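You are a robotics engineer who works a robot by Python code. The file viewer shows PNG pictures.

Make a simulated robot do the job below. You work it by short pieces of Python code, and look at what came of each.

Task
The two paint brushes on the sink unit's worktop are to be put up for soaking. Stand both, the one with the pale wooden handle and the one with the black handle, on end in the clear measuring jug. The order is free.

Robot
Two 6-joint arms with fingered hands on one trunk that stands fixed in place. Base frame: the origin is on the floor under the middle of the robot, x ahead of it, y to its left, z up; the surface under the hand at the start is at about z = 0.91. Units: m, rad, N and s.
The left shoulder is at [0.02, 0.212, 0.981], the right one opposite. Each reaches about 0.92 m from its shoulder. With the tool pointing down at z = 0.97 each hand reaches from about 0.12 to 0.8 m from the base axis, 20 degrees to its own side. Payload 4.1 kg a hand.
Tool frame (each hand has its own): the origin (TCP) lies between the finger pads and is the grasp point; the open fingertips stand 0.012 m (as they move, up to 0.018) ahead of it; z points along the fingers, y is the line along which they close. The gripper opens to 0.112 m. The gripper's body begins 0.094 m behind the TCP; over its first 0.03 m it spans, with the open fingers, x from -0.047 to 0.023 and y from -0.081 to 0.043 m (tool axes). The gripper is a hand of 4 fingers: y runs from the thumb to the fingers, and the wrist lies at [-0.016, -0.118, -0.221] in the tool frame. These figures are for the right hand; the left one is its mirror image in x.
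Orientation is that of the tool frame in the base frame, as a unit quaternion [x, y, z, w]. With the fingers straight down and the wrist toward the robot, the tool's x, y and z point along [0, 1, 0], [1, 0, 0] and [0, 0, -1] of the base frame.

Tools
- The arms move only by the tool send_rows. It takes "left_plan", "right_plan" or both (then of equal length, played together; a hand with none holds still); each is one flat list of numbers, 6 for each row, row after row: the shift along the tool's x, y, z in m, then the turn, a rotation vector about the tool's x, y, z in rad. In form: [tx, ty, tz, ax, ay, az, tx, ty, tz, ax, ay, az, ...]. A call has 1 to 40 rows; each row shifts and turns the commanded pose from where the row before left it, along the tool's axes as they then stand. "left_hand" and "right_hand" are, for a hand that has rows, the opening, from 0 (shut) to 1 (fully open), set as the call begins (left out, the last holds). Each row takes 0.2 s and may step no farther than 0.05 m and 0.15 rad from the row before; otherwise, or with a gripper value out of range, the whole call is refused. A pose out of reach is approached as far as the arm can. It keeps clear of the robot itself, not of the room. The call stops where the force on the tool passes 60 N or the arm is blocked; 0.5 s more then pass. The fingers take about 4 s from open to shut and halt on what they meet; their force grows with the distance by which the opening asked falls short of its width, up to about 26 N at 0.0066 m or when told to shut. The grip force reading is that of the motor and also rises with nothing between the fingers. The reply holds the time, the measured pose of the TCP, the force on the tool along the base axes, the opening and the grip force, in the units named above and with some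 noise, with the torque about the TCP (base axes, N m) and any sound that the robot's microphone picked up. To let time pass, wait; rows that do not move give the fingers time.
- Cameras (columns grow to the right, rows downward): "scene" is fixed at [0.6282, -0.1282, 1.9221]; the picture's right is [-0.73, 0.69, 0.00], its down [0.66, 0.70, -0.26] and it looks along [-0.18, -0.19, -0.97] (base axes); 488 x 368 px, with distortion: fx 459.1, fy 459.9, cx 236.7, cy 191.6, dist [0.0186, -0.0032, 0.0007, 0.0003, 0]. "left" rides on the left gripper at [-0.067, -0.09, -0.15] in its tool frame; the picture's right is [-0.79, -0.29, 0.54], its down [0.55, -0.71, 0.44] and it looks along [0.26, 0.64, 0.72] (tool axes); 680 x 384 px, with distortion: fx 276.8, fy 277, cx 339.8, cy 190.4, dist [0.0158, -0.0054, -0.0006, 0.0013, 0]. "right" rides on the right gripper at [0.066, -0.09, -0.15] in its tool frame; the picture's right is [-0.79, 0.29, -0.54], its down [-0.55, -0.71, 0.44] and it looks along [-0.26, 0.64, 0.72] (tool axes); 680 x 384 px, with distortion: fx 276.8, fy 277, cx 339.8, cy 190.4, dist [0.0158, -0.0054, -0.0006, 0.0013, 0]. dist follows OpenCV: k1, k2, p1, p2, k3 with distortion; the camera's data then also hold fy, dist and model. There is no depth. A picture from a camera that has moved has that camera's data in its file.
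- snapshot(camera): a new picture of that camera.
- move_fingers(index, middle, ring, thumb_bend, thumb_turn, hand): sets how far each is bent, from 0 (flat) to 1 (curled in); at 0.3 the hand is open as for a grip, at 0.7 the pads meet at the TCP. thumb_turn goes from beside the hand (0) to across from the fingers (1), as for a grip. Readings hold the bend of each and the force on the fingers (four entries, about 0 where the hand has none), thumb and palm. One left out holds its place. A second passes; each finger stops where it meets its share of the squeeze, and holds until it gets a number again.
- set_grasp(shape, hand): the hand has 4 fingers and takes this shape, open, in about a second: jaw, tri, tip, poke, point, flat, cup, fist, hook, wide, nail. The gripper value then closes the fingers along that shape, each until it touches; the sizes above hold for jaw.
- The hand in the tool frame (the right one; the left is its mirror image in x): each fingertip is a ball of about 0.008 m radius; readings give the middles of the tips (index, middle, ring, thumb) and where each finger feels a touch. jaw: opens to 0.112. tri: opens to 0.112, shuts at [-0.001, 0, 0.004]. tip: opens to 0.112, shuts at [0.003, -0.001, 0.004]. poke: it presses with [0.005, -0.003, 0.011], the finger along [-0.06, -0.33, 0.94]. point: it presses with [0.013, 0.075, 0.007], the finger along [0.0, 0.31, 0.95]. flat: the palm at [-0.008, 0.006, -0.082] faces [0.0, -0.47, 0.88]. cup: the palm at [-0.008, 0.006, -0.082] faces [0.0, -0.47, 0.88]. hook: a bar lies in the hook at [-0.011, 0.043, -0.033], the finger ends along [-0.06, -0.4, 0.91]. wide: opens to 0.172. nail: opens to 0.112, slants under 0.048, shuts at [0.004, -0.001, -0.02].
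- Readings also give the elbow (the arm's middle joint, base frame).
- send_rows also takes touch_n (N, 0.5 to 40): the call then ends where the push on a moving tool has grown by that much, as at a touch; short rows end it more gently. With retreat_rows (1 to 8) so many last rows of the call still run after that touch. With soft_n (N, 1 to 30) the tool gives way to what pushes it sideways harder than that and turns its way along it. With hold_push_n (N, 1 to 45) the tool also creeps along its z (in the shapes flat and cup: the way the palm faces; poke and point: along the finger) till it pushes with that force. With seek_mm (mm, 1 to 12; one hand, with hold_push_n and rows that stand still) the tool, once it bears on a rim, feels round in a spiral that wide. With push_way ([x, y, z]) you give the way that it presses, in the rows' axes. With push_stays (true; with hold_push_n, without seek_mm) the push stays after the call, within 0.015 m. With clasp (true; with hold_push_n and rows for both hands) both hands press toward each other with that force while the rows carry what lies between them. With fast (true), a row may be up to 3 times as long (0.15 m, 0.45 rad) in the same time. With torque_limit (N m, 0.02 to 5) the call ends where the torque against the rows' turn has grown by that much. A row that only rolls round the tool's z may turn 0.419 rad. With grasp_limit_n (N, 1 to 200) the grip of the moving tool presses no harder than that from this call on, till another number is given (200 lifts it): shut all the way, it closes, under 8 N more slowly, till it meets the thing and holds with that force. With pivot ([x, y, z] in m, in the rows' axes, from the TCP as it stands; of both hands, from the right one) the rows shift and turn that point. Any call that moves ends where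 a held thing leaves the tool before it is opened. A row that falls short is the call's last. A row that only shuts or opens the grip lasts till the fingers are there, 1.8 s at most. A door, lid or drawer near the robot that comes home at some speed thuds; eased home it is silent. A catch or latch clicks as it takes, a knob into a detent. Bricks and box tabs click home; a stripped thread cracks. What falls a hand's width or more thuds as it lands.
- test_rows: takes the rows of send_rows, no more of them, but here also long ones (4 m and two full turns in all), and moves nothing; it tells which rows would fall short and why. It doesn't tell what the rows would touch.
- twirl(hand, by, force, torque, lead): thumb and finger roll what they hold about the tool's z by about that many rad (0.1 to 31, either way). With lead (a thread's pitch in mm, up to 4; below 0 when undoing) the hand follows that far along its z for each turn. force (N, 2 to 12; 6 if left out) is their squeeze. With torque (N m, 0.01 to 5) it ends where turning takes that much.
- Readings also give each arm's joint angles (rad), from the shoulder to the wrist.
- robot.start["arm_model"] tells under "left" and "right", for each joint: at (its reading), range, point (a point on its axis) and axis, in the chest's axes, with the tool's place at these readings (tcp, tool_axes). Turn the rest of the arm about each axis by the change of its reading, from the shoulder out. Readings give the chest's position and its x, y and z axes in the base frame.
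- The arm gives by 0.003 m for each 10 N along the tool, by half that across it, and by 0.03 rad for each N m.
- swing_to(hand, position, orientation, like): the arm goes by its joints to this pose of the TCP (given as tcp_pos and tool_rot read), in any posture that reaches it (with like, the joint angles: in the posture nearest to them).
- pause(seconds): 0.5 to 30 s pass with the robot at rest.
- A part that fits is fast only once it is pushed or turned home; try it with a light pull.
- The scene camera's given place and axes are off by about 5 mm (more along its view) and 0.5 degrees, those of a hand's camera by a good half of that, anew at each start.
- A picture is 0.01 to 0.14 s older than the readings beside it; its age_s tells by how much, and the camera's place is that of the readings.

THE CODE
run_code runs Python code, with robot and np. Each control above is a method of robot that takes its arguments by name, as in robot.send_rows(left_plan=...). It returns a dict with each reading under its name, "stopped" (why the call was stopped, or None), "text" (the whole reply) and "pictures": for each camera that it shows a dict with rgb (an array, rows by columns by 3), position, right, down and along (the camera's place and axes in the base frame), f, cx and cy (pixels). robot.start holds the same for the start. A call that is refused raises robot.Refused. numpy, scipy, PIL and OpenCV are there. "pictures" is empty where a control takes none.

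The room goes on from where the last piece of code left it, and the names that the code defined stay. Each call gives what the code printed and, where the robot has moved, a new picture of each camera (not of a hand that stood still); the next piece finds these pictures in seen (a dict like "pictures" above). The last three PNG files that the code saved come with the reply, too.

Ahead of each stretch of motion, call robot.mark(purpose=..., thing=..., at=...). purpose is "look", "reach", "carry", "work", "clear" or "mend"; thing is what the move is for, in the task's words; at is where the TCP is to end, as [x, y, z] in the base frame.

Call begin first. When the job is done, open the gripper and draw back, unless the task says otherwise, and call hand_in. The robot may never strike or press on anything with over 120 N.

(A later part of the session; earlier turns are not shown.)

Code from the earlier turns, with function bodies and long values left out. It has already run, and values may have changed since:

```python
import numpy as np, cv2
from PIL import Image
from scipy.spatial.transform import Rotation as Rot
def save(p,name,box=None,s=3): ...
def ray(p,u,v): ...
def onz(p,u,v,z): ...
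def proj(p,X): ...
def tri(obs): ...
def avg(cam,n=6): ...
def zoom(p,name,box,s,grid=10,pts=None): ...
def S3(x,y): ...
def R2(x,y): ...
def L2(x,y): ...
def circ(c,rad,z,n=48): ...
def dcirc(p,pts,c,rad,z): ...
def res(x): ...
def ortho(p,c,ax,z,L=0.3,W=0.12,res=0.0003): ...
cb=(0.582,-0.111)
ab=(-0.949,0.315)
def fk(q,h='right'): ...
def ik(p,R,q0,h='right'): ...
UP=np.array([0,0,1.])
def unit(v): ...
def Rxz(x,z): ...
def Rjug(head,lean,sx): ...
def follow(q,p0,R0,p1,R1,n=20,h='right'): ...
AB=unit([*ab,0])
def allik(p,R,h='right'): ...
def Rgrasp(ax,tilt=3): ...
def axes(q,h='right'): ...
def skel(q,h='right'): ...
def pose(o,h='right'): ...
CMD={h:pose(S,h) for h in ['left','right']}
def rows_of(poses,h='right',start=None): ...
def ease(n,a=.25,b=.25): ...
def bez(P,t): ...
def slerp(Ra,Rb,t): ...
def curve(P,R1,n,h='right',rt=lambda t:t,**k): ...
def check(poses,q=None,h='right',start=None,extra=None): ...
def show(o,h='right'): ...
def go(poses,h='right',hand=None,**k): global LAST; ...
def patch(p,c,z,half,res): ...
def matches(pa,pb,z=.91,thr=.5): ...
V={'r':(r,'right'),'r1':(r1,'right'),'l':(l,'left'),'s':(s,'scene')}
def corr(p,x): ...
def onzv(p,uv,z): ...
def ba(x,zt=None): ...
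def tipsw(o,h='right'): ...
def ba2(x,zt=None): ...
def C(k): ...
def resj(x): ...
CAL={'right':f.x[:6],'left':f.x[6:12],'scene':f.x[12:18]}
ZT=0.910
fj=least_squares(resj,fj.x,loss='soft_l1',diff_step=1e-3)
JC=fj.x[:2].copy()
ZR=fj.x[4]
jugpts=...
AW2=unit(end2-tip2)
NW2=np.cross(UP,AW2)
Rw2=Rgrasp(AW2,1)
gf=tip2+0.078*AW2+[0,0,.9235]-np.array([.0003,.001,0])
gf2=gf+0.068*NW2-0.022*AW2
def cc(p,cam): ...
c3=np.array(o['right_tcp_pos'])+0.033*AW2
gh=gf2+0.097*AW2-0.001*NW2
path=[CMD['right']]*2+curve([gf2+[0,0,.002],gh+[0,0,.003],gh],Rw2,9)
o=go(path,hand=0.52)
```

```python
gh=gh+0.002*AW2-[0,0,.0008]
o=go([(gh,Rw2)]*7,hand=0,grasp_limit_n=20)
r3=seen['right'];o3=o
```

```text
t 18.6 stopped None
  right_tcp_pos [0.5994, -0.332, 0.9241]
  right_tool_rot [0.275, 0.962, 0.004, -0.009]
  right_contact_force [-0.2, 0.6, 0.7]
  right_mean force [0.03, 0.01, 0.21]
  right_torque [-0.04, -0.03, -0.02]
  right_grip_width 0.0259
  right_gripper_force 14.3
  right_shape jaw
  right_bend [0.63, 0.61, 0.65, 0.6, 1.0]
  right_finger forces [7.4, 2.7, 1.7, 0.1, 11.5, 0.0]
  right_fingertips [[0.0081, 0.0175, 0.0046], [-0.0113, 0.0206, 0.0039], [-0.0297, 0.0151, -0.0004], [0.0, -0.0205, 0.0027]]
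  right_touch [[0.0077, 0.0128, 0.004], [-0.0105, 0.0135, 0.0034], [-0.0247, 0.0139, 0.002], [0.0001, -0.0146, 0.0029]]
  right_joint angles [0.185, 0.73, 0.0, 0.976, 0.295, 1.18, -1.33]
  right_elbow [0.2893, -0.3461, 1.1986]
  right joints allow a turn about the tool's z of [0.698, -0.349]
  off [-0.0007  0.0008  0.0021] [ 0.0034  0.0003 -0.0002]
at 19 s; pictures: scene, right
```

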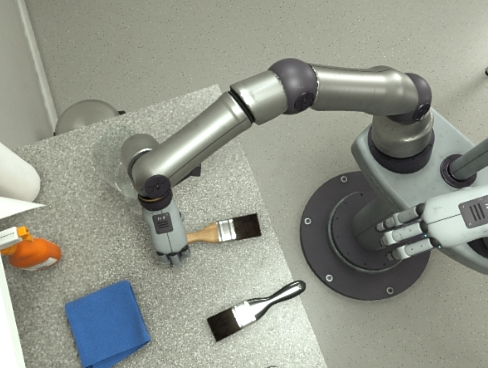

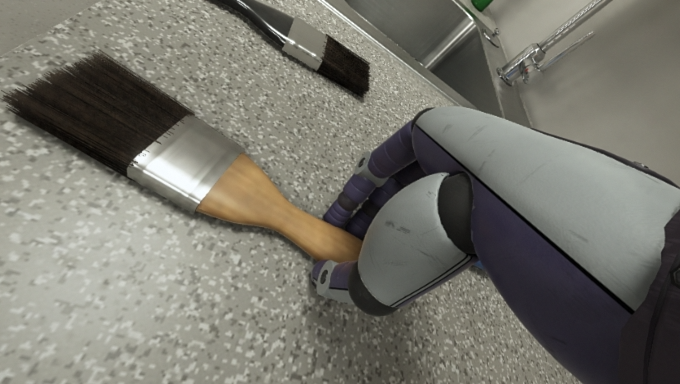

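```python
HEAD=-100;H=np.array([np.cos(np.radians(HEAD)),np.sin(np.radians(HEAD)),0])
TIP=np.array([.175,0,.003])
Rj=Rjug(HEAD,14,-1)
def tcp_for(tip,R): return np.array(tip)-R@TIP
hi=tcp_for(np.array([*JC,1.09])+0.006*H,Rj);print(hi)
def bclear(p,R,q):
    B=np.array([[x,y,TIP[2]] for x in np.linspace(.06,TIP[0],8) for y in (-.025,0,.025)])@R.T+p
    return 'tip',(p+R@TIP).round(3),'brush-jug %.3f'%np.linalg.norm(B[:,None]-jugpts[None],axis=2).min()
up1=gh+[0,0.004,.06]
lift=curve([up1],Rw2,6,a=.5,b=.3)
sv=CMD['right'];CMD['right']=lift[-1]
carry=curve([up1+[0,0,.13],[.59,-.42,1.29],hi+[0,.02,.04],hi],Rj,22)
CMD['right']=sv
check(lift+carry,extra=bclear)
print(robot.test_rows(right_plan=rows_of(lift+carry+[(hi-[0,0,.09],Rj),(hi-[0,0,.18],Rj)]).ravel().tolist())['text'])
```

```text
[ 0.5683 -0.5597  1.2605]
[ 0.6   -0.333  0.926] [ 0.18  0.73  0.98  0.29  1.18 -1.33] e0.000 step 0.004 0.000 flange 0.061 ('tip', array([ 0.451, -0.24 ,  0.926]), 'brush-jug 0.157')
[ 0.6   -0.332  0.936] [ 0.18  0.72  0.96  0.29  1.2  -1.31] e0.000 step 0.010 0.000 flange 0.068 ('tip', array([ 0.451, -0.239,  0.936]), 'brush-jug 0.154')
[ 0.6   -0.331  0.949] [ 0.17  0.71  0.93  0.28  1.23 -1.29] e0.000 step 0.013 0.000 palm 0.075 ('tip', array([ 0.451, -0.239,  0.949]), 'brush-jug 0.151')
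[ 0.6   -0.33   0.963] [ 0.16  0.71  0.89  0.27  1.27 -1.27] e0.000 step 0.014 0.000 palm 0.079 ('tip', array([ 0.451, -0.238,  0.963]), 'brush-jug 0.149')
[ 0.6   -0.329  0.976] [ 0.15  0.71  0.86  0.27  1.3  -1.25] e0.000 step 0.013 0.000 palm 0.085 ('tip', array([ 0.451, -0.237,  0.976]), 'brush-jug 0.148')
[ 0.6   -0.329  0.982] [ 0.14  0.71  0.84  0.27  1.32 -1.24] e0.000 step 0.006 0.000 palm 0.088 ('tip', array([ 0.451, -0.236,  0.982]), 'brush-jug 0.148')
[ 0.6   -0.329  0.986] [ 0.14  0.69  0.85  0.25  1.31 -1.23] e0.000 step 0.004 0.014 palm 0.091 ('tip', array([ 0.452, -0.235,  0.985]), 'brush-jug 0.148')
[ 0.6   -0.329  0.999] [ 0.11  0.66  0.88  0.22  1.28 -1.19] e0.000 step 0.012 0.040 palm 0.101 ('tip', array([ 0.454, -0.232,  0.992]), 'brush-jug 0.149')
[ 0.6   -0.331  1.018] [ 0.08  0.62  0.91  0.15  1.24 -1.14] e0.000 step 0.020 0.063 tcp 0.103 ('tip', array([ 0.458, -0.23 ,  1.004]), 'brush-jug 0.145')
[ 0.599 -0.336  1.044] [ 0.04  0.58  0.93  0.07  1.22 -1.06] e0.000 step 0.026 0.081 tcp 0.095 ('tip', array([ 0.463, -0.229,  1.02 ]), 'brush-jug 0.140')
[ 0.598 -0.343  1.074] [-0.01  0.54  0.93 -0.04  1.2  -0.98] e0.000 step 0.030 0.092 tcp 0.092 ('tip', array([ 0.469, -0.231,  1.038]), 'brush-jug 0.136')
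[ 0.597 -0.353  1.104] [-0.05  0.51  0.92 -0.15  1.2  -0.9 ] e0.000 step 0.032 0.096 tcp 0.096 ('tip', array([ 0.475, -0.237,  1.056]), 'brush-jug 0.134')
[ 0.595 -0.365  1.133] [-0.08  0.49  0.9  -0.26  1.21 -0.83] e0.000 step 0.032 0.096 tcp 0.109 ('tip', array([ 0.482, -0.247,  1.072]), 'brush-jug 0.133')
[ 0.594 -0.38   1.16 ] [-0.12  0.48  0.87 -0.37  1.23 -0.78] e0.000 step 0.031 0.096 tcp 0.125 ('tip', array([ 0.488, -0.26 ,  1.088]), 'brush-jug 0.136')
[ 0.591 -0.395  1.185] [-0.14  0.47  0.83 -0.47  1.25 -0.74] e0.000 step 0.030 0.096 tcp 0.144 ('tip', array([ 0.495, -0.276,  1.101]), 'brush-jug 0.140')
[ 0.589 -0.412  1.207] [-0.16  0.47  0.81 -0.57  1.26 -0.7 ] e0.000 step 0.028 0.096 tcp 0.159 ('tip', array([ 0.502, -0.294,  1.112]), 'brush-jug 0.143')
[ 0.586 -0.43   1.227] [-0.17  0.47  0.8  -0.68  1.25 -0.66] e0.000 step 0.027 0.096 tcp 0.174 ('tip', array([ 0.51 , -0.315,  1.121]), 'brush-jug 0.146')
[ 0.584 -0.448  1.244] [-0.17  0.46  0.81 -0.78  1.23 -0.62] e0.000 step 0.025 0.096 tcp 0.189 ('tip', array([ 0.517, -0.337,  1.127]), 'brush-jug 0.139')
[ 0.581 -0.467  1.257] [-0.16  0.44  0.86 -0.88  1.2  -0.56] e0.000 step 0.023 0.096 tcp 0.202 ('tip', array([ 0.524, -0.36 ,  1.13 ]), 'brush-jug 0.125')
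[ 0.578 -0.485  1.267] [-0.15  0.42  0.92 -1.    1.16 -0.48] e0.000 step 0.021 0.096 tcp 0.213 ('tip', array([ 0.531, -0.385,  1.131]), 'brush-jug 0.106')
[ 0.576 -0.502  1.274] [-0.13  0.4   1.   -1.12  1.11 -0.38] e0.000 step 0.019 0.096 tcp 0.223 ('tip', array([ 0.538, -0.41 ,  1.129]), 'brush-jug 0.087')
[ 0.573 -0.518  1.277] [-0.11  0.38  1.09 -1.25  1.08 -0.27] e0.000 step 0.016 0.096 tcp 0.228 ('tip', array([ 0.546, -0.434,  1.125]), 'brush-jug 0.071')
[ 0.571 -0.532  1.277] [-0.08  0.37  1.18 -1.39  1.06 -0.14] e0.000 step 0.014 0.096 tcp 0.225 ('tip', array([ 0.553, -0.458,  1.119]), 'brush-jug 0.061')
[ 0.57  -0.543  1.274] [-0.05  0.36  1.26 -1.53  1.05 -0.  ] e0.000 step 0.012 0.092 tcp 0.221 ('tip', array([ 0.56 , -0.48 ,  1.111]), 'brush-jug 0.058')
[ 0.569 -0.552  1.27 ] [-0.02  0.37  1.32 -1.65  1.07  0.11] e0.000 step 0.009 0.081 tcp 0.215 ('tip', array([ 0.566, -0.498,  1.103]), 'brush-jug 0.052')
[ 0.568 -0.557  1.265] [ 0.    0.37  1.36 -1.74  1.09  0.2 ] e0.000 step 0.007 0.063 tcp 0.210 ('tip', array([ 0.571, -0.511,  1.096]), 'brush-jug 0.050')
[ 0.568 -0.559  1.262] [ 0.01  0.38  1.38 -1.79  1.11  0.26] e0.000 step 0.004 0.040 cam 0.202 ('tip', array([ 0.574, -0.518,  1.092]), 'brush-jug 0.048')
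[ 0.568 -0.56   1.261] [ 0.02  0.39  1.39 -1.81  1.12  0.28] e0.000 step 0.001 0.014 cam 0.198 ('tip', array([ 0.575, -0.521,  1.09 ]), 'brush-jug 0.047')
every row is in reach
right fingertips at the last pose, as now bent (base frame): [[0.586, -0.564, 1.073], [0.588, -0.569, 1.091], [0.582, -0.569, 1.111], [0.547, -0.558, 1.081]]
at 19 s; pictures: scene
```

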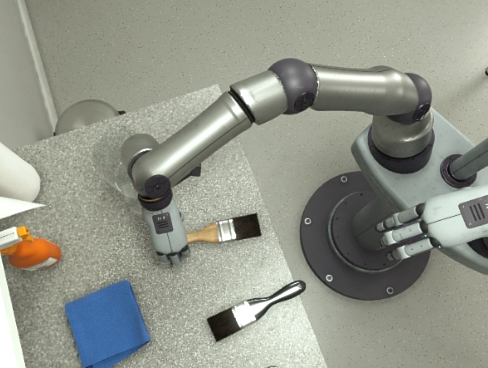

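```python
lo=tcp_for(np.array([*JC,0.914])+0.006*H,Rj)
robot.mark(purpose="carry",thing="paint brush with the pale wooden handle",at=lo.tolist())
o=go(lift)
print(onz(C('s'),25,367,1.35),onz(C('s'),2,260,1.35))
```

```text
t 20.1 stopped None
  right_tcp_pos [0.6, -0.3276, 0.9836]
  right_tool_rot [0.274, 0.962, 0.002, -0.008]
  right_contact_force [0.8, 0.3, -0.5]
  right_torque [-0.02, -0.03, 0.05]
  right_grip_width 0.0233
  right_gripper_force 20.0
  right_shape jaw
  right_bend [0.63, 0.62, 0.66, 0.61, 1.0]
  right_finger forces [10.5, 4.8, 3.0, 0.0, 17.2, 0.0]
  right_fingertips [[0.0081, 0.0175, 0.0046], [-0.0106, 0.0198, 0.0044], [-0.0298, 0.0146, -0.0002], [0.0011, -0.0214, 0.0029]]
  right_touch [[0.0066, 0.013, 0.0038], [-0.0112, 0.0145, 0.0038], [-0.0252, 0.0119, 0.0017], [0.0008, -0.0147, 0.0032]]
  right_joint angles [0.141, 0.71, 0.0, 0.824, 0.267, 1.332, -1.237]
  right_elbow [0.2879, -0.3376, 1.211]
  right joints allow a turn about the tool's z of [0.873, -0.175]
  off [-0.0001  0.0012  0.0016] [-0.001  -0.0005  0.0017]
[ 0.8421 -0.2603  1.35  ] [ 0.7881 -0.3802  1.35  ]
at 20 s; pictures: scene, right
```

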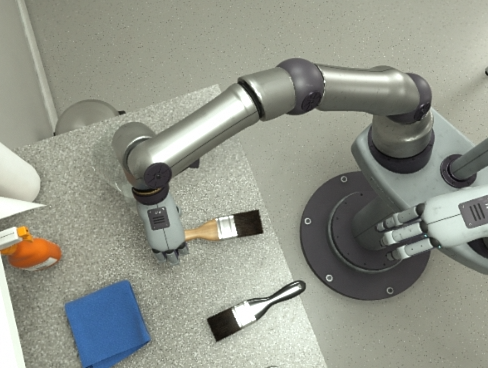

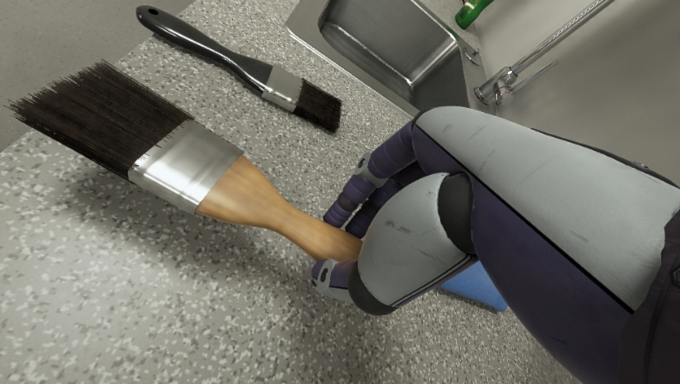

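```python
def plane(p,a,b):
    o_,d1=ray(p,*a);_,d2=ray(p,*b);return o_,unit(np.cross(d1,d2))
po,pn=plane(C('s'),(25,367),(2,260))
def hit(p,u,v): o_,d=ray(p,u,v);return o_+d*((po-o_)@pn)/(d@pn)
sa=hit(C('l'),14/2.2,231/2.2);sb=hit(C('l'),215/2.2,0);print(sa,sb,hit(C('l'),47/2.2,245/2.2),hit(C('r'),1230/2.2,18/2.2))
sd=unit((sb-sa)*[1,1,0]);sn=np.cross(sd,UP);print(sn)
q=np.array(o['right_joint angles'])
for p,R in carry[::3]:
    q,_=ik(p,R,q);print({k:(round(float((v-sa)@sn),2),round(float(v[2]),2)) for k,v in skel(q).items() if k in('fend','wrist','palm','tcp')})
```

```text
[0.9893 0.1265 1.4072] [ 0.8833 -0.1164  1.4   ] [0.9988 0.1273 1.3878] [ 0.6291 -0.6912  1.3899]
[-0.9165  0.4     0.    ]
{'fend': (0.19, 1.24), 'wrist': (0.17, 1.21), 'palm': (0.16, 1.1), 'tcp': (0.17, 0.99)}
{'fend': (0.23, 1.3), 'wrist': (0.21, 1.27), 'palm': (0.17, 1.16), 'tcp': (0.17, 1.04)}
{'fend': (0.28, 1.37), 'wrist': (0.25, 1.36), 'palm': (0.19, 1.24), 'tcp': (0.16, 1.13)}
{'fend': (0.3, 1.41), 'wrist': (0.28, 1.42), 'palm': (0.19, 1.31), 'tcp': (0.15, 1.21)}
{'fend': (0.31, 1.41), 'wrist': (0.3, 1.44), 'palm': (0.18, 1.34), 'tcp': (0.14, 1.26)}
{'fend': (0.31, 1.37), 'wrist': (0.3, 1.42), 'palm': (0.17, 1.35), 'tcp': (0.12, 1.28)}
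{'fend': (0.3, 1.3), 'wrist': (0.28, 1.36), 'palm': (0.16, 1.32), 'tcp': (0.11, 1.27)}
{'fend': (0.29, 1.27), 'wrist': (0.28, 1.33), 'palm': (0.16, 1.3), 'tcp': (0.11, 1.26)}
at 20 s; pictures: none, as the robot has not moved
```

```python
o=go(carry)
r4=avg('right',4);s4=avg('scene',4);l4=avg('left',3);o4=o
V['r4']=(r4,'right');V['s4']=(s4,'scene');V['l4']=(l4,'left')
p,R=pose(o)
BP=np.array([[x,y,TIP[2]] for x in (TIP[0],TIP[0]-.055,TIP[0]-.093) for y in (-.025,0,.025)])@R.T+p
pts=np.vstack([circ(JC,fj.x[3],ZR),circ(JC,fj.x[2],ZT),BP])
zoom(C('r4'),'r.png',(0,0,400,300),3,grid=20,pts=pts)
zoom(C('s4'),'s.png',(40,60,220,240),5,pts=pts)
```

```text
t 24.8 stopped None
  right_tcp_pos [0.5693, -0.5591, 1.2614]
  right_tool_rot [0.603, 0.507, -0.472, 0.396]
  right_contact_force [-1.1, -0.2, -1.2]
  right_torque [-0.01, 0.03, 0.01]
  right_grip_width 0.0233
  right_gripper_force 20.4
  right_shape jaw
  right_bend [0.63, 0.62, 0.66, 0.61, 1.0]
  right_finger forces [10.7, 5.4, 2.5, 0.1, 17.7, 0.1]
  right_fingertips [[0.0081, 0.0175, 0.0046], [-0.0106, 0.0198, 0.0044], [-0.0298, 0.0146, -0.0002], [0.0011, -0.0214, 0.0029]]
  right_touch [[0.0073, 0.0132, 0.0043], [-0.0105, 0.0139, 0.0035], [-0.0251, 0.0118, 0.0021], [-0.0004, -0.0153, 0.0031]]
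  right_joint angles [0.014, 0.387, 0.0, 1.388, -1.806, 1.117, 0.272]
  right_elbow [0.193, -0.3246, 1.2888]
  right joints allow a turn about the tool's z of [1.92, -0.524]
  off [0.001  0.0006 0.0009] [-0.0008  0.0012  0.0012]
at 25 s; pictures: scene, right, r.png, s.png
```

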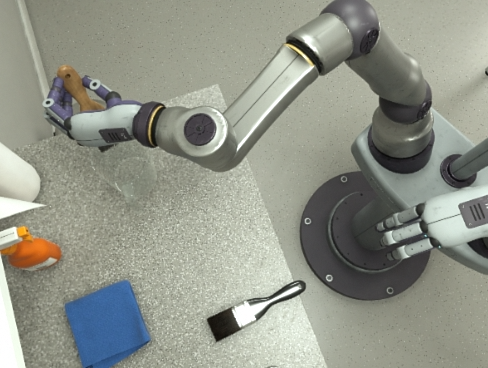

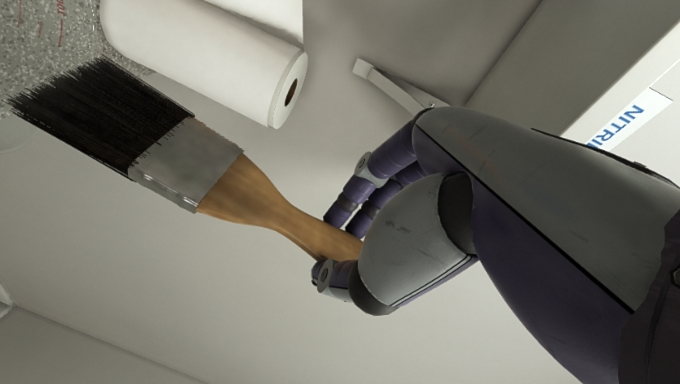

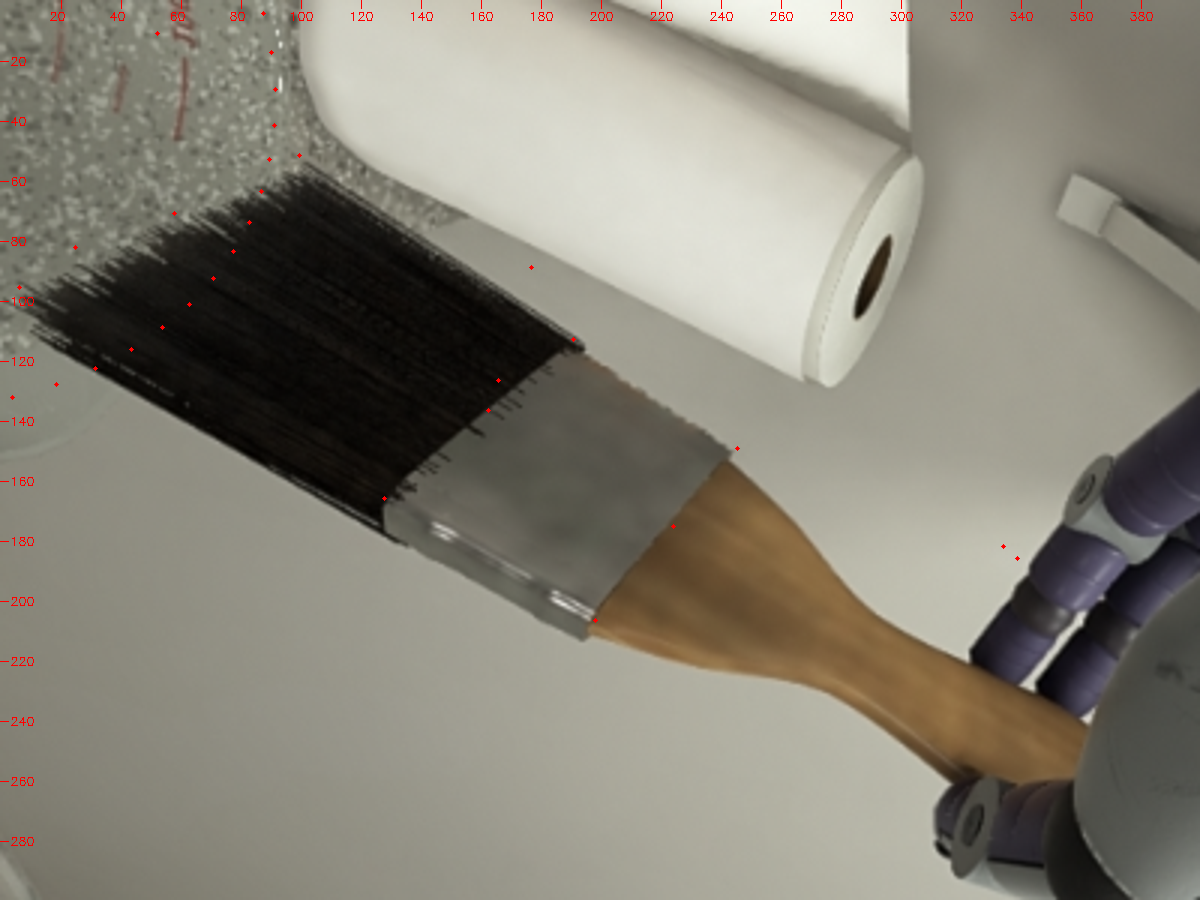

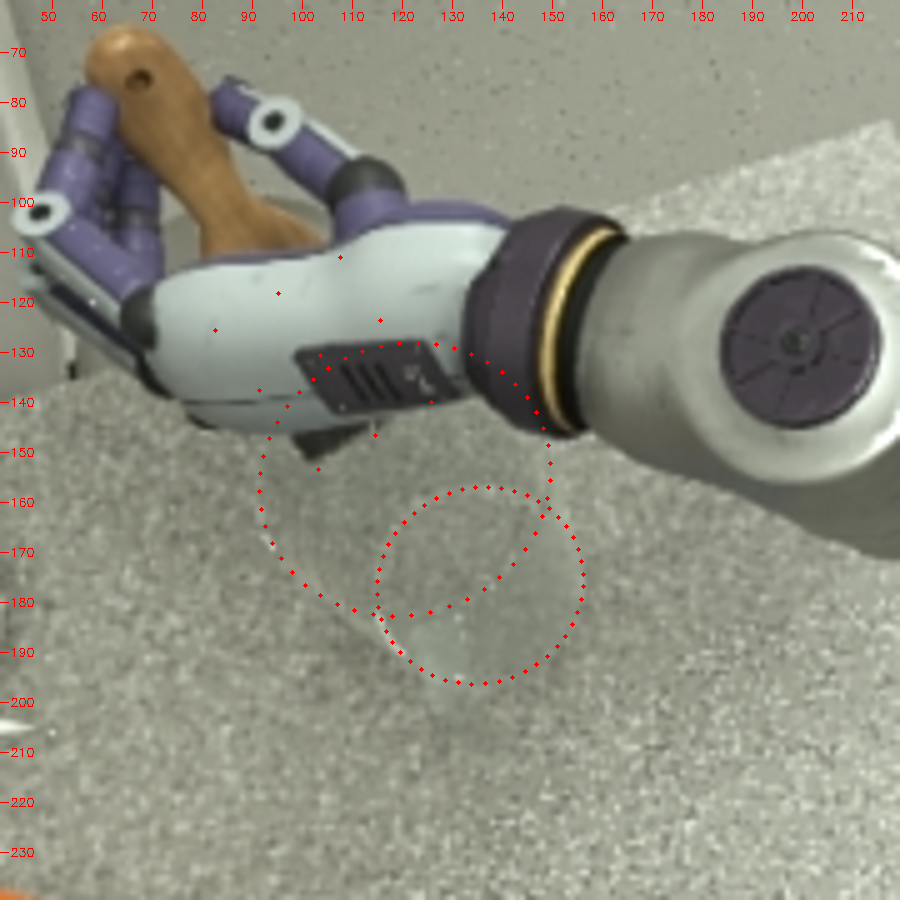

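```python
robot.mark(purpose="carry",thing="paint brush with the pale wooden handle",at=lo.tolist())
o=go(curve([lo+[0,0,.02]],Rj,11))
if not o['stopped'] and np.linalg.norm(o['right_contact_force'])<3:
    o=go([(lo+[0,0,z],Rj) for z in (.016,.012,.008,.005,.003,.001,-.001,-.003,-.005)],touch_n=1.5)
p,R=pose(o)
pts=np.vstack([circ(JC,fj.x[3],ZR),circ(JC,fj.x[2],ZT)])
zoom(cc(avg('right',3),'right'),'r.png',(0,0,420,340),3,grid=20,pts=pts)
zoom(cc(avg('left',3),'left'),'l.png',(380,0,540,110),7,pts=pts)
```

```text
t 27.3 stopped None
  right_tcp_pos [0.5686, -0.5605, 1.1072]
  right_tool_rot [0.602, 0.508, -0.472, 0.396]
  right_contact_force [-0.5, 0.2, -0.5]
  right_torque [-0.01, 0.0, -0.04]
  right_grip_width 0.0233
  right_gripper_force 20.1
  right_shape jaw
  right_bend [0.63, 0.62, 0.66, 0.61, 1.0]
  right_finger forces [10.6, 5.4, 2.5, 0.0, 17.7, 0.1]
  right_fingertips [[0.0081, 0.0175, 0.0046], [-0.0106, 0.0198, 0.0044], [-0.0298, 0.0146, -0.0002], [0.0011, -0.0214, 0.0029]]
  right_touch [[0.0071, 0.0131, 0.0036], [-0.0108, 0.0139, 0.0037], [-0.025, 0.0124, 0.0017], [-0.0002, -0.0152, 0.0026]]
  right_joint angles [0.164, 0.438, 0.0, 1.784, -2.091, 1.154, 0.785]
  right_elbow [0.2088, -0.3495, 1.2703]
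  right joints allow a turn about the tool's z of [1.396, -1.396]
  off [ 0.0003 -0.0008  0.0027] [-0.0006  0.0029  0.0034]
t 29.1 stopped stopped in row 6 (right hand): the force on the tool changed by as much as was asked; the commanded pose now lies on the row's line, as far along as the tool got
  right_tcp_pos [0.5681, -0.5593, 1.0909]
  right_tool_rot [0.603, 0.507, -0.472, 0.396]
  right_contact_force [0.8, -0.7, 1.1]
  right_torque [0.01, -0.02, 0.02]
  right_grip_width 0.0233
  right_gripper_force 19.5
  right_shape jaw
  right_bend [0.63, 0.62, 0.66, 0.61, 1.0]
  right_finger forces [10.4, 5.6, 3.0, 0.0, 18.0, 0.1]
  right_fingertips [[0.0081, 0.0175, 0.0046], [-0.0106, 0.0198, 0.0044], [-0.0298, 0.0146, -0.0002], [-0.0003, -0.0206, 0.0027]]
  right_touch [[0.0071, 0.0136, 0.0036], [-0.0113, 0.0138, 0.0048], [-0.0247, 0.0115, 0.0016], [0.0001, -0.0151, 0.003]]
  right_joint angles [0.176, 0.454, 0.0, 1.805, -2.115, 1.164, 0.827]
  right_elbow [0.2131, -0.3539, 1.2676]
  right joints allow a turn about the tool's z of [1.396, -1.396]
  off [-0.0002  0.0004  0.0114] [-0.0008  0.0012  0.0012]
at 29 s; pictures: scene, right, r.png, l.png
```

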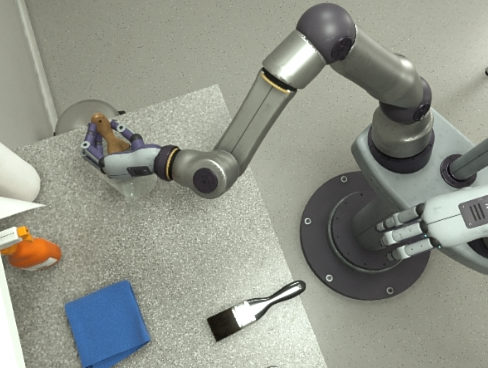

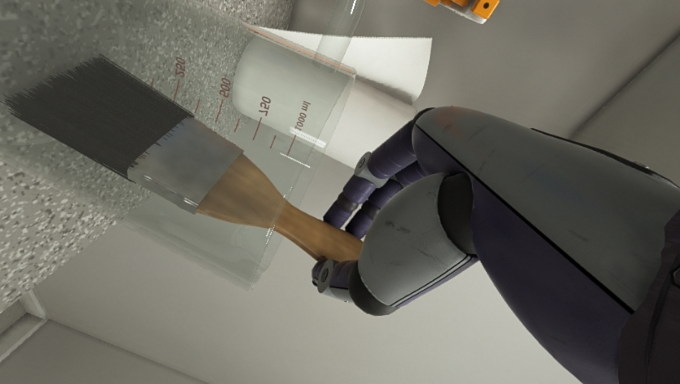

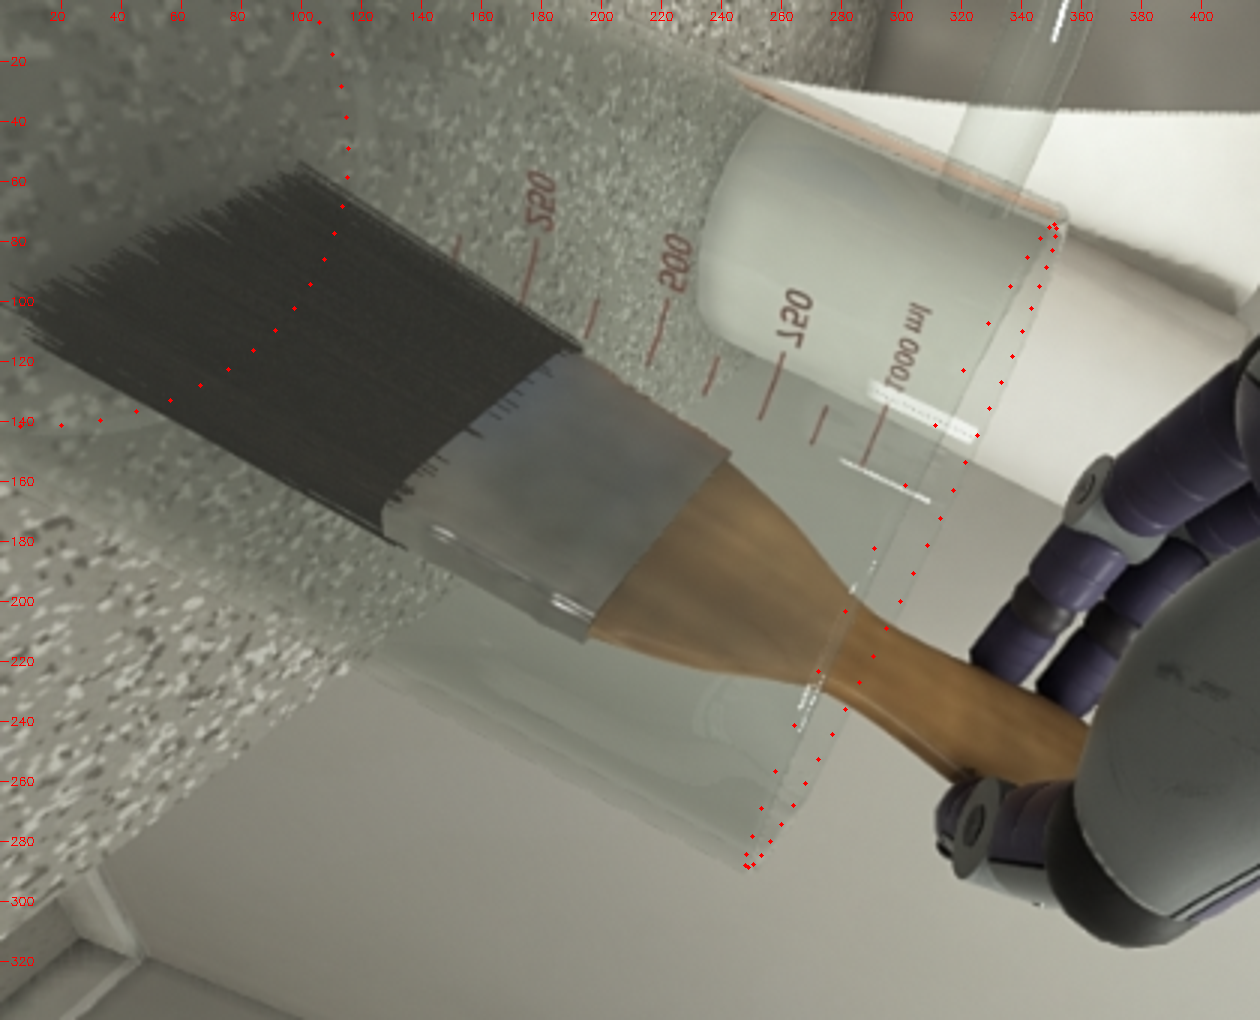

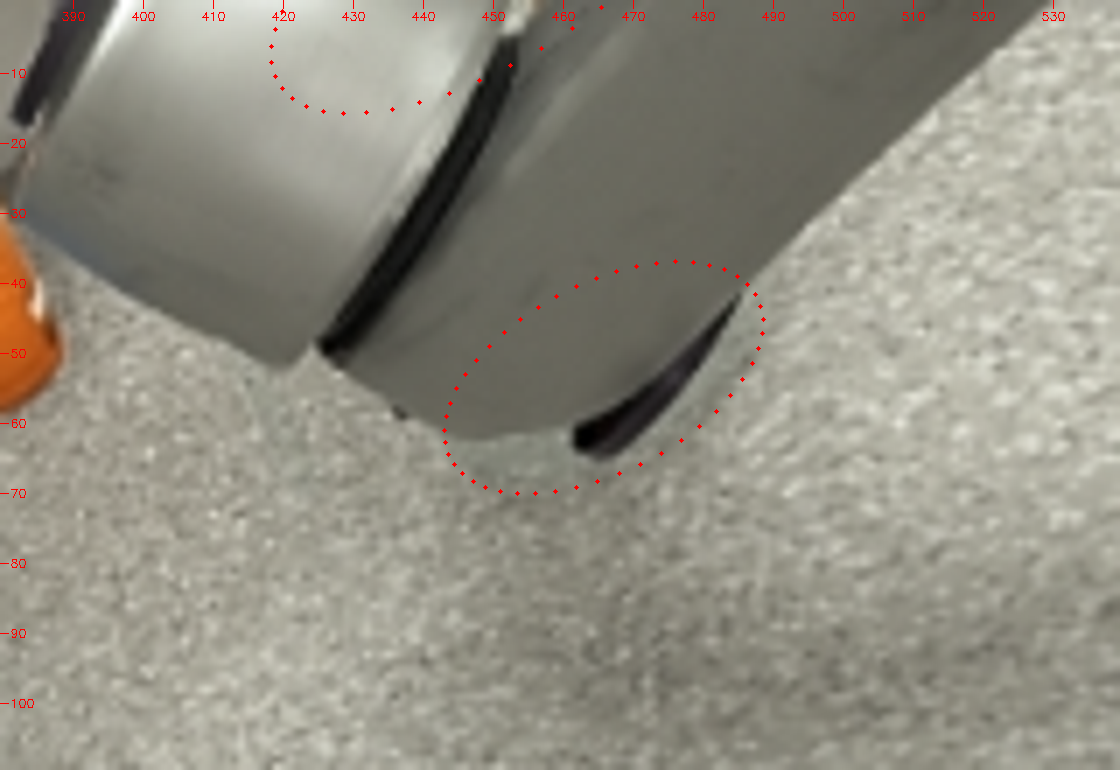

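```python
pl=np.array([lo[0],lo[1],1.0895]);CMD['right']=(pl,Rj)
back=pl-0.06*Rj[:,2]+[0,0,.008]
robot.mark(purpose="clear",thing="paint brush with the pale wooden handle",at=back.tolist())
o=go([CMD['right']],hand=0.5)
rel=o['pictures'];save(rel['right'],'rel.png',s=1.5)
if max(o['right_finger forces'])<0.6:
    o=go(curve([back],Rj,6),)
```

```text
t 30.6 stopped None
  right_tcp_pos [0.5681, -0.5593, 1.091]
  right_tool_rot [0.602, 0.507, -0.472, 0.395]
  right_contact_force [0.2, -0.3, 0.5]
  right_mean force [0.05, -0.06, -0.08]
  right_torque [0.01, 0.03, -0.02]
  right_grip_width 0.0541
  right_gripper_force 0.1
  right_shape jaw
  right_bend [0.5, 0.5, 0.5, 0.52, 1.0]
  right_finger forces [0.1, 0.1, 0.0, 0.1, 0.0, 0.1]
  right_fingertips [[0.0093, 0.0349, 0.0046], [-0.0112, 0.0359, 0.0044], [-0.0321, 0.036, 0.0002], [0.0009, -0.0366, 0.0024]]
  right_joint angles [0.176, 0.454, 0.0, 1.805, -2.114, 1.164, 0.826]
  right_elbow [0.2131, -0.3539, 1.2676]
  right joints allow a turn about the tool's z of [1.396, -1.396]
  off [-0.0002  0.0004  0.0015] [-0.0003  0.0031  0.0013]
Traceback (most recent call last):
  File "code27", line 6, in <module>
    rel=o['pictures'];save(rel['right'],'rel.png',s=1.5)
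                           ~~~^^^^^^^^^
KeyError: 'right'
at 31 s; pictures: scene, right
```

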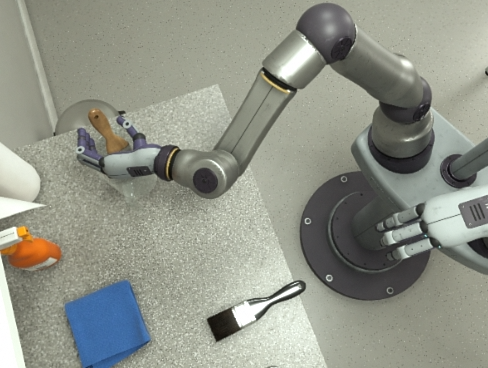

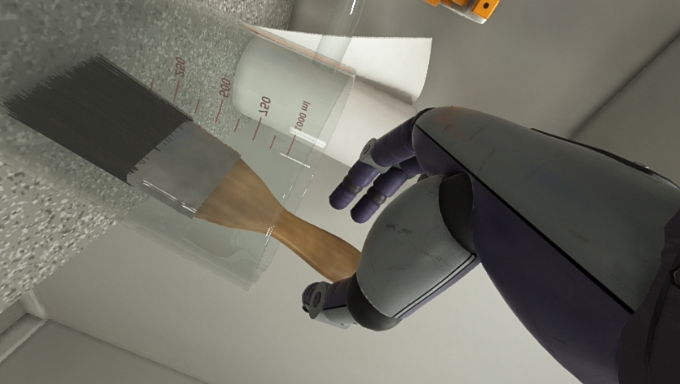

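```python
s5=avg('scene',4);l5=avg('left',4);V['s5']=(s5,'scene');V['l5']=(l5,'left')
Image.fromarray(np.vstack([ortho(C(k),cb,ab,ZT+.011) for k in ['l5','s5']])).save('b.png')
NB=np.cross(UP,AB)
Rb=Rgrasp(AB,1)
gb=np.array([*cb,.9225])+0.068*AB+0.0035*NB
preb=gb+[0,0,.045]
pathR=curve([pl-0.12*Rj[:,2]+[0,0,.02],[.57,-.33,1.17],[preb[0],preb[1]-.03,1.12],preb+[0,0,.05],preb],Rb,26,rt=lambda t:np.interp(t,[0,.08,.16,.88,.96,1],[0,0,.05,.95,1,1]),a=.2,b=.2)
pL,RL=CMD['left']
RL2=Rot.from_rotvec([0,0,np.radians(55)]).as_matrix()@RL
pathL=curve([[.33,.12,1.24],[.26,.30,1.25]],RL2,16,h='left');pathL+=[pathL[-1]]*(len(pathR)-len(pathL))
check(pathR);ql=check(pathL[:16:3],h='left');print(skel(ql,'left'))
print(robot.test_rows(right_plan=rows_of(pathR+[(gb,Rb)]).ravel().tolist())['text'])
print(robot.test_rows(right_plan=rows_of(pathR+[(gb,Rb)]).ravel().tolist(),left_plan=rows_of(pathL+pathL[-1:],'left').ravel().tolist())['text'])
```

```text
[ 0.569 -0.556  1.091] [ 0.17  0.46  1.81 -2.11  1.17  0.83] e0.000 step 0.005 0.000 tcp 0.040 
[ 0.571 -0.544  1.096] [ 0.14  0.46  1.8  -2.08  1.19  0.82] e0.000 step 0.013 0.000 tcp 0.050 
[ 0.573 -0.526  1.103] [ 0.09  0.46  1.8  -2.05  1.22  0.8 ] e0.000 step 0.019 0.000 tcp 0.066 
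[ 0.575 -0.503  1.111] [ 0.03  0.47  1.79 -1.99  1.27  0.79] e0.000 step 0.024 0.022 tcp 0.072 
[ 0.575 -0.477  1.119] [-0.04  0.49  1.76 -1.92  1.34  0.8 ] e0.000 step 0.028 0.057 tcp 0.067 
[ 0.574 -0.449  1.125] [-0.11  0.52  1.71 -1.84  1.43  0.83] e0.000 step 0.029 0.092 tcp 0.071 
[ 0.572 -0.42   1.13 ] [-0.18  0.57  1.63 -1.75  1.52  0.89] e0.000 step 0.029 0.116 tcp 0.083 
[ 0.57  -0.391  1.133] [-0.24  0.61  1.55 -1.66  1.61  0.94] e0.000 step 0.029 0.116 tcp 0.102 
[ 0.566 -0.362  1.134] [-0.3   0.66  1.47 -1.59  1.69  1.01] e0.000 step 0.030 0.116 tcp 0.123 
[ 0.561 -0.332  1.133] [-0.35  0.71  1.39 -1.51  1.77  1.08] e0.000 step 0.030 0.116 tcp 0.142 
[ 0.556 -0.302  1.129] [-0.4   0.75  1.3  -1.44  1.85  1.16] e0.000 step 0.030 0.116 tcp 0.163 
[ 0.551 -0.274  1.124] [-0.44  0.8   1.22 -1.37  1.92  1.24] e0.000 step 0.030 0.116 tcp 0.186 
[ 0.546 -0.246  1.117] [-0.48  0.85  1.14 -1.31  1.98  1.34] e0.000 step 0.029 0.116 tcp 0.209 
[ 0.541 -0.219  1.108] [-0.51  0.87  1.12 -1.23  2.01  1.47] e0.006 step 0.028 0.116 tcp 0.229 
[ 0.536 -0.195  1.097] [-0.54  0.86  1.14 -1.14  2.01  1.62] e0.016 step 0.027 0.116 tcp 0.248 
[ 0.531 -0.172  1.084] [-0.56  0.87  1.14 -1.05  2.01  1.77] e0.021 step 0.026 0.116 tcp 0.267 
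[ 0.527 -0.153  1.071] [-0.58  0.88  1.14 -0.97  2.01  1.92] e0.021 step 0.024 0.116 tcp 0.286 
[ 0.524 -0.136  1.056] [-0.6   0.89  1.12 -0.89  2.01  2.06] e0.019 step 0.023 0.116 tcp 0.304 
[ 0.521 -0.121  1.041] [-0.61  0.91  1.09 -0.82  2.01  2.19] e0.012 step 0.021 0.116 tcp 0.320 
[ 0.519 -0.11   1.026] [-0.61  0.94  1.05 -0.76  2.01  2.3 ] e0.004 step 0.019 0.116 tcp 0.334 
[ 0.518 -0.102  1.01 ] [-0.62  0.93  1.08 -0.69  1.96  2.44] e0.000 step 0.018 0.116 tcp 0.344 
[ 0.517 -0.097  0.996] [-0.61  0.91  1.14 -0.65  1.89  2.55] e0.000 step 0.015 0.083 tcp 0.351 
[ 0.516 -0.094  0.983] [-0.61  0.9   1.19 -0.63  1.84  2.61] e0.000 step 0.013 0.051 tcp 0.356 
[ 0.516 -0.093  0.975] [-0.61  0.9   1.22 -0.62  1.81  2.65] e0.000 step 0.009 0.023 tcp 0.359 
[ 0.516 -0.093  0.969] [-0.61  0.9   1.23 -0.62  1.79  2.66] e0.000 step 0.005 0.000 tcp 0.360 
[ 0.516 -0.093  0.968] [-0.61  0.9   1.24 -0.62  1.79  2.66] e0.000 step 0.002 0.000 tcp 0.360 
[ 0.319 -0.028  1.226] [-1.15  0.13  1.62 -0.55  1.2   0.72] e0.000 step 0.005 0.015 tcp 0.522 
[0.32  0.028 1.231] [-1.13  0.04  1.69 -0.62  1.28  0.84] e0.000 step 0.056 0.173 tcp 0.570 
[0.314 0.102 1.237] [-1.1  -0.07  1.75 -0.7   1.41  0.98] e0.000 step 0.074 0.219 tcp 0.639 
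[0.299 0.178 1.243] [-1.07 -0.19  1.79 -0.76  1.56  1.09] e0.000 step 0.078 0.219 tcp 0.714 
[0.276 0.257 1.248] [-1.03 -0.3   1.81 -0.82  1.72  1.17] e0.000 step 0.082 0.218 cam 0.791 
[0.26 0.3  1.25] [-1.   -0.36  1.81 -0.86  1.8   1.19] e0.000 step 0.046 0.116 cam 0.823 
{'elbow': array([-0.0336,  0.4133,  1.2916]), 'fore': array([0.0125, 0.3626, 1.3601]), 'fend': array([0.1155, 0.2212, 1.4366]), 'wrist': array([0.1468, 0.2628, 1.4714]), 'flange': array([0.1845, 0.2813, 1.4155]), 'palm': array([0.2359, 0.3039, 1.36  ]), 'cam': array([0.2086, 0.2012, 1.4002]), 'tcp': array([0.26, 0.3 , 1.25])}
right hand would fall short: row 13, 14, 15, 16, 17, 18, 19, 20 (row 13: the arm would meet the other arm; short by 0.013 m and 0.052 rad; no clear posture reaches the last pose from here; it does with the tool turned by [0.244, -0.087, 0.0] rad about the base axes)
right fingertips at the last pose, as now bent (base frame): [[0.515, -0.129, 0.919], [0.495, -0.123, 0.919], [0.475, -0.117, 0.923], [0.529, -0.058, 0.92]]
right hand would fall short: row 14, 15, 16 (row 14: joint 5 at its end (1 is at the shoulder); short by 0.011 m and 0.035 rad; no clear posture reaches the last pose from here; it does with the tool turned by [0.244, -0.087, 0.0] rad about the base axes)
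left fingertips at the last pose, as now bent (base frame): [[0.323, 0.318, 1.245], [0.314, 0.34, 1.245], [0.303, 0.36, 1.249], [0.204, 0.273, 1.247]]
right fingertips at the last pose, as now bent (base frame): [[0.515, -0.129, 0.919], [0.495, -0.123, 0.919], [0.475, -0.117, 0.923], [0.529, -0.058, 0.92]]
at 31 s; pictures: scene, b.png
```

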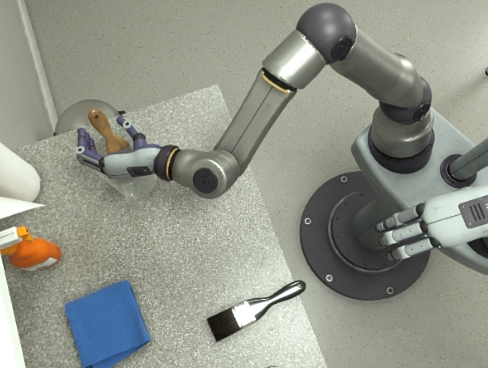

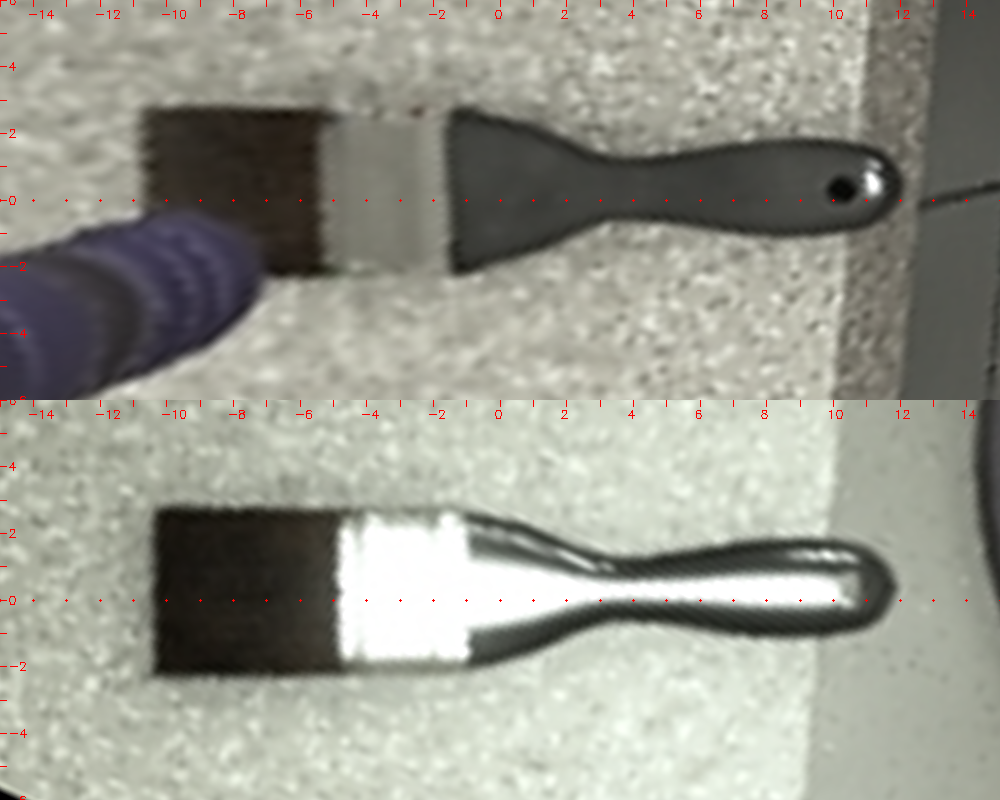

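```python
pathR=curve([pl-0.12*Rj[:,2]+[0,0,.02],[.51,-.36,1.17],[.46,-.18,1.10],preb+[0,-.01,.05],preb],Rb,26,rt=lambda t:np.interp(t,[0,.08,.16,.80,.90,1],[0,0,.05,.94,1,1]),a=.2,b=.2)
RL2=Rot.from_rotvec([0,0,np.radians(35)]).as_matrix()@RL
pathL=curve([[.28,.22,1.24]],RL2,14,h='left');pathL+=[pathL[-1]]*(len(pathR)-len(pathL))
check(pathR,extra=lambda p,R,q:skel(q)['cam'].round(3))
print(robot.test_rows(right_plan=rows_of(pathR+[(gb,Rb)]).ravel().tolist(),left_plan=rows_of(pathL+pathL[-1:],'left').ravel().tolist())['text'])
```

```text
[ 0.569 -0.556  1.091] [ 0.17  0.46  1.81 -2.11  1.17  0.83] e0.000 step 0.005 0.000 tcp 0.040 [ 0.508 -0.381  1.063]
[ 0.57  -0.544  1.096] [ 0.14  0.46  1.81 -2.08  1.19  0.82] e0.000 step 0.012 0.000 tcp 0.049 [ 0.51  -0.37   1.068]
[ 0.571 -0.527  1.103] [ 0.1   0.45  1.81 -2.05  1.22  0.8 ] e0.000 step 0.019 0.000 tcp 0.065 [ 0.51  -0.352  1.075]
[ 0.57  -0.506  1.111] [ 0.04  0.46  1.81 -2.    1.27  0.8 ] e0.000 step 0.023 0.022 tcp 0.073 [ 0.512 -0.33   1.084]
[ 0.566 -0.482  1.119] [-0.03  0.46  1.8  -1.93  1.34  0.82] e0.000 step 0.025 0.057 tcp 0.067 [ 0.517 -0.303  1.093]
[ 0.561 -0.457  1.125] [-0.1   0.48  1.76 -1.84  1.42  0.86] e0.000 step 0.026 0.099 tcp 0.069 [ 0.525 -0.275  1.103]
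[ 0.554 -0.432  1.129] [-0.16  0.51  1.71 -1.75  1.52  0.93] e0.000 step 0.026 0.129 tcp 0.079 [ 0.536 -0.246  1.114]
[ 0.546 -0.406  1.131] [-0.22  0.54  1.66 -1.66  1.61  1.01] e0.000 step 0.027 0.129 tcp 0.093 [ 0.545 -0.22   1.124]
[ 0.538 -0.38   1.131] [-0.28  0.57  1.61 -1.57  1.69  1.1 ] e0.000 step 0.027 0.129 tcp 0.111 [ 0.554 -0.194  1.134]
[ 0.53  -0.354  1.129] [-0.33  0.6   1.55 -1.48  1.77  1.19] e0.000 step 0.028 0.129 tcp 0.132 [ 0.562 -0.17   1.143]
[ 0.522 -0.327  1.125] [-0.38  0.63  1.5  -1.4   1.84  1.3 ] e0.000 step 0.028 0.129 tcp 0.154 [ 0.569 -0.148  1.15 ]
[ 0.515 -0.301  1.118] [-0.42  0.66  1.44 -1.31  1.9   1.41] e0.000 step 0.028 0.129 tcp 0.176 [ 0.575 -0.128  1.157]
[ 0.51  -0.275  1.11 ] [-0.46  0.7   1.39 -1.22  1.95  1.53] e0.000 step 0.028 0.129 tcp 0.199 [ 0.581 -0.11   1.162]
[ 0.505 -0.249  1.101] [-0.49  0.72  1.34 -1.13  1.99  1.66] e0.000 step 0.028 0.129 tcp 0.221 [ 0.586 -0.094  1.167]
[ 0.502 -0.224  1.09 ] [-0.52  0.75  1.3  -1.05  2.01  1.8 ] e0.001 step 0.027 0.129 tcp 0.240 [ 0.589 -0.08   1.169]
[ 0.5   -0.201  1.078] [-0.55  0.77  1.28 -0.96  2.01  1.95] e0.004 step 0.026 0.129 tcp 0.259 [ 0.592 -0.069  1.171]
[ 0.5   -0.179  1.064] [-0.57  0.79  1.24 -0.88  2.01  2.09] e0.002 step 0.025 0.129 tcp 0.277 [ 0.595 -0.061  1.171]
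[ 0.501 -0.159  1.051] [-0.58  0.81  1.2  -0.8   2.    2.23] e0.000 step 0.024 0.129 tcp 0.295 [ 0.598 -0.054  1.171]
[ 0.503 -0.141  1.036] [-0.59  0.82  1.2  -0.73  1.96  2.37] e0.000 step 0.023 0.129 tcp 0.310 [ 0.599 -0.051  1.169]
[ 0.506 -0.126  1.022] [-0.6   0.83  1.21 -0.68  1.91  2.49] e0.000 step 0.021 0.105 tcp 0.324 [ 0.599 -0.048  1.164]
[ 0.509 -0.114  1.008] [-0.6   0.85  1.21 -0.65  1.88  2.56] e0.000 step 0.019 0.056 tcp 0.336 [ 0.6   -0.042  1.155]
[ 0.512 -0.104  0.994] [-0.61  0.86  1.22 -0.63  1.84  2.63] e0.000 step 0.017 0.050 tcp 0.346 [ 0.601 -0.039  1.145]
[ 0.515 -0.098  0.983] [-0.61  0.88  1.22 -0.63  1.82  2.64] e0.000 step 0.013 0.000 tcp 0.353 [ 0.603 -0.033  1.134]
[ 0.516 -0.095  0.974] [-0.61  0.89  1.23 -0.62  1.8   2.65] e0.000 step 0.009 0.000 tcp 0.357 [ 0.604 -0.029  1.126]
[ 0.516 -0.093  0.969] [-0.61  0.9   1.23 -0.62  1.79  2.66] e0.000 step 0.005 0.000 tcp 0.360 [ 0.605 -0.028  1.12 ]
[ 0.516 -0.093  0.968] [-0.61  0.9   1.24 -0.62  1.79  2.66] e0.000 step 0.002 0.000 tcp 0.360 [ 0.605 -0.027  1.119]
right hand would fall short: row 16 (row 16: joint 5 at its end (1 is at the shoulder); short by 0.017 m and 0.087 rad; no clear posture reaches the last pose from here; it does with the tool turned by [0.244, -0.087, 0.0] rad about the base axes)
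left fingertips at the last pose, as now bent (base frame): [[0.345, 0.216, 1.235], [0.343, 0.239, 1.235], [0.341, 0.262, 1.239], [0.217, 0.214, 1.237]]
right fingertips at the last pose, as now bent (base frame): [[0.515, -0.128, 0.92], [0.495, -0.123, 0.919], [0.475, -0.116, 0.923], [0.529, -0.057, 0.92]]
at 31 s; pictures: scene
```

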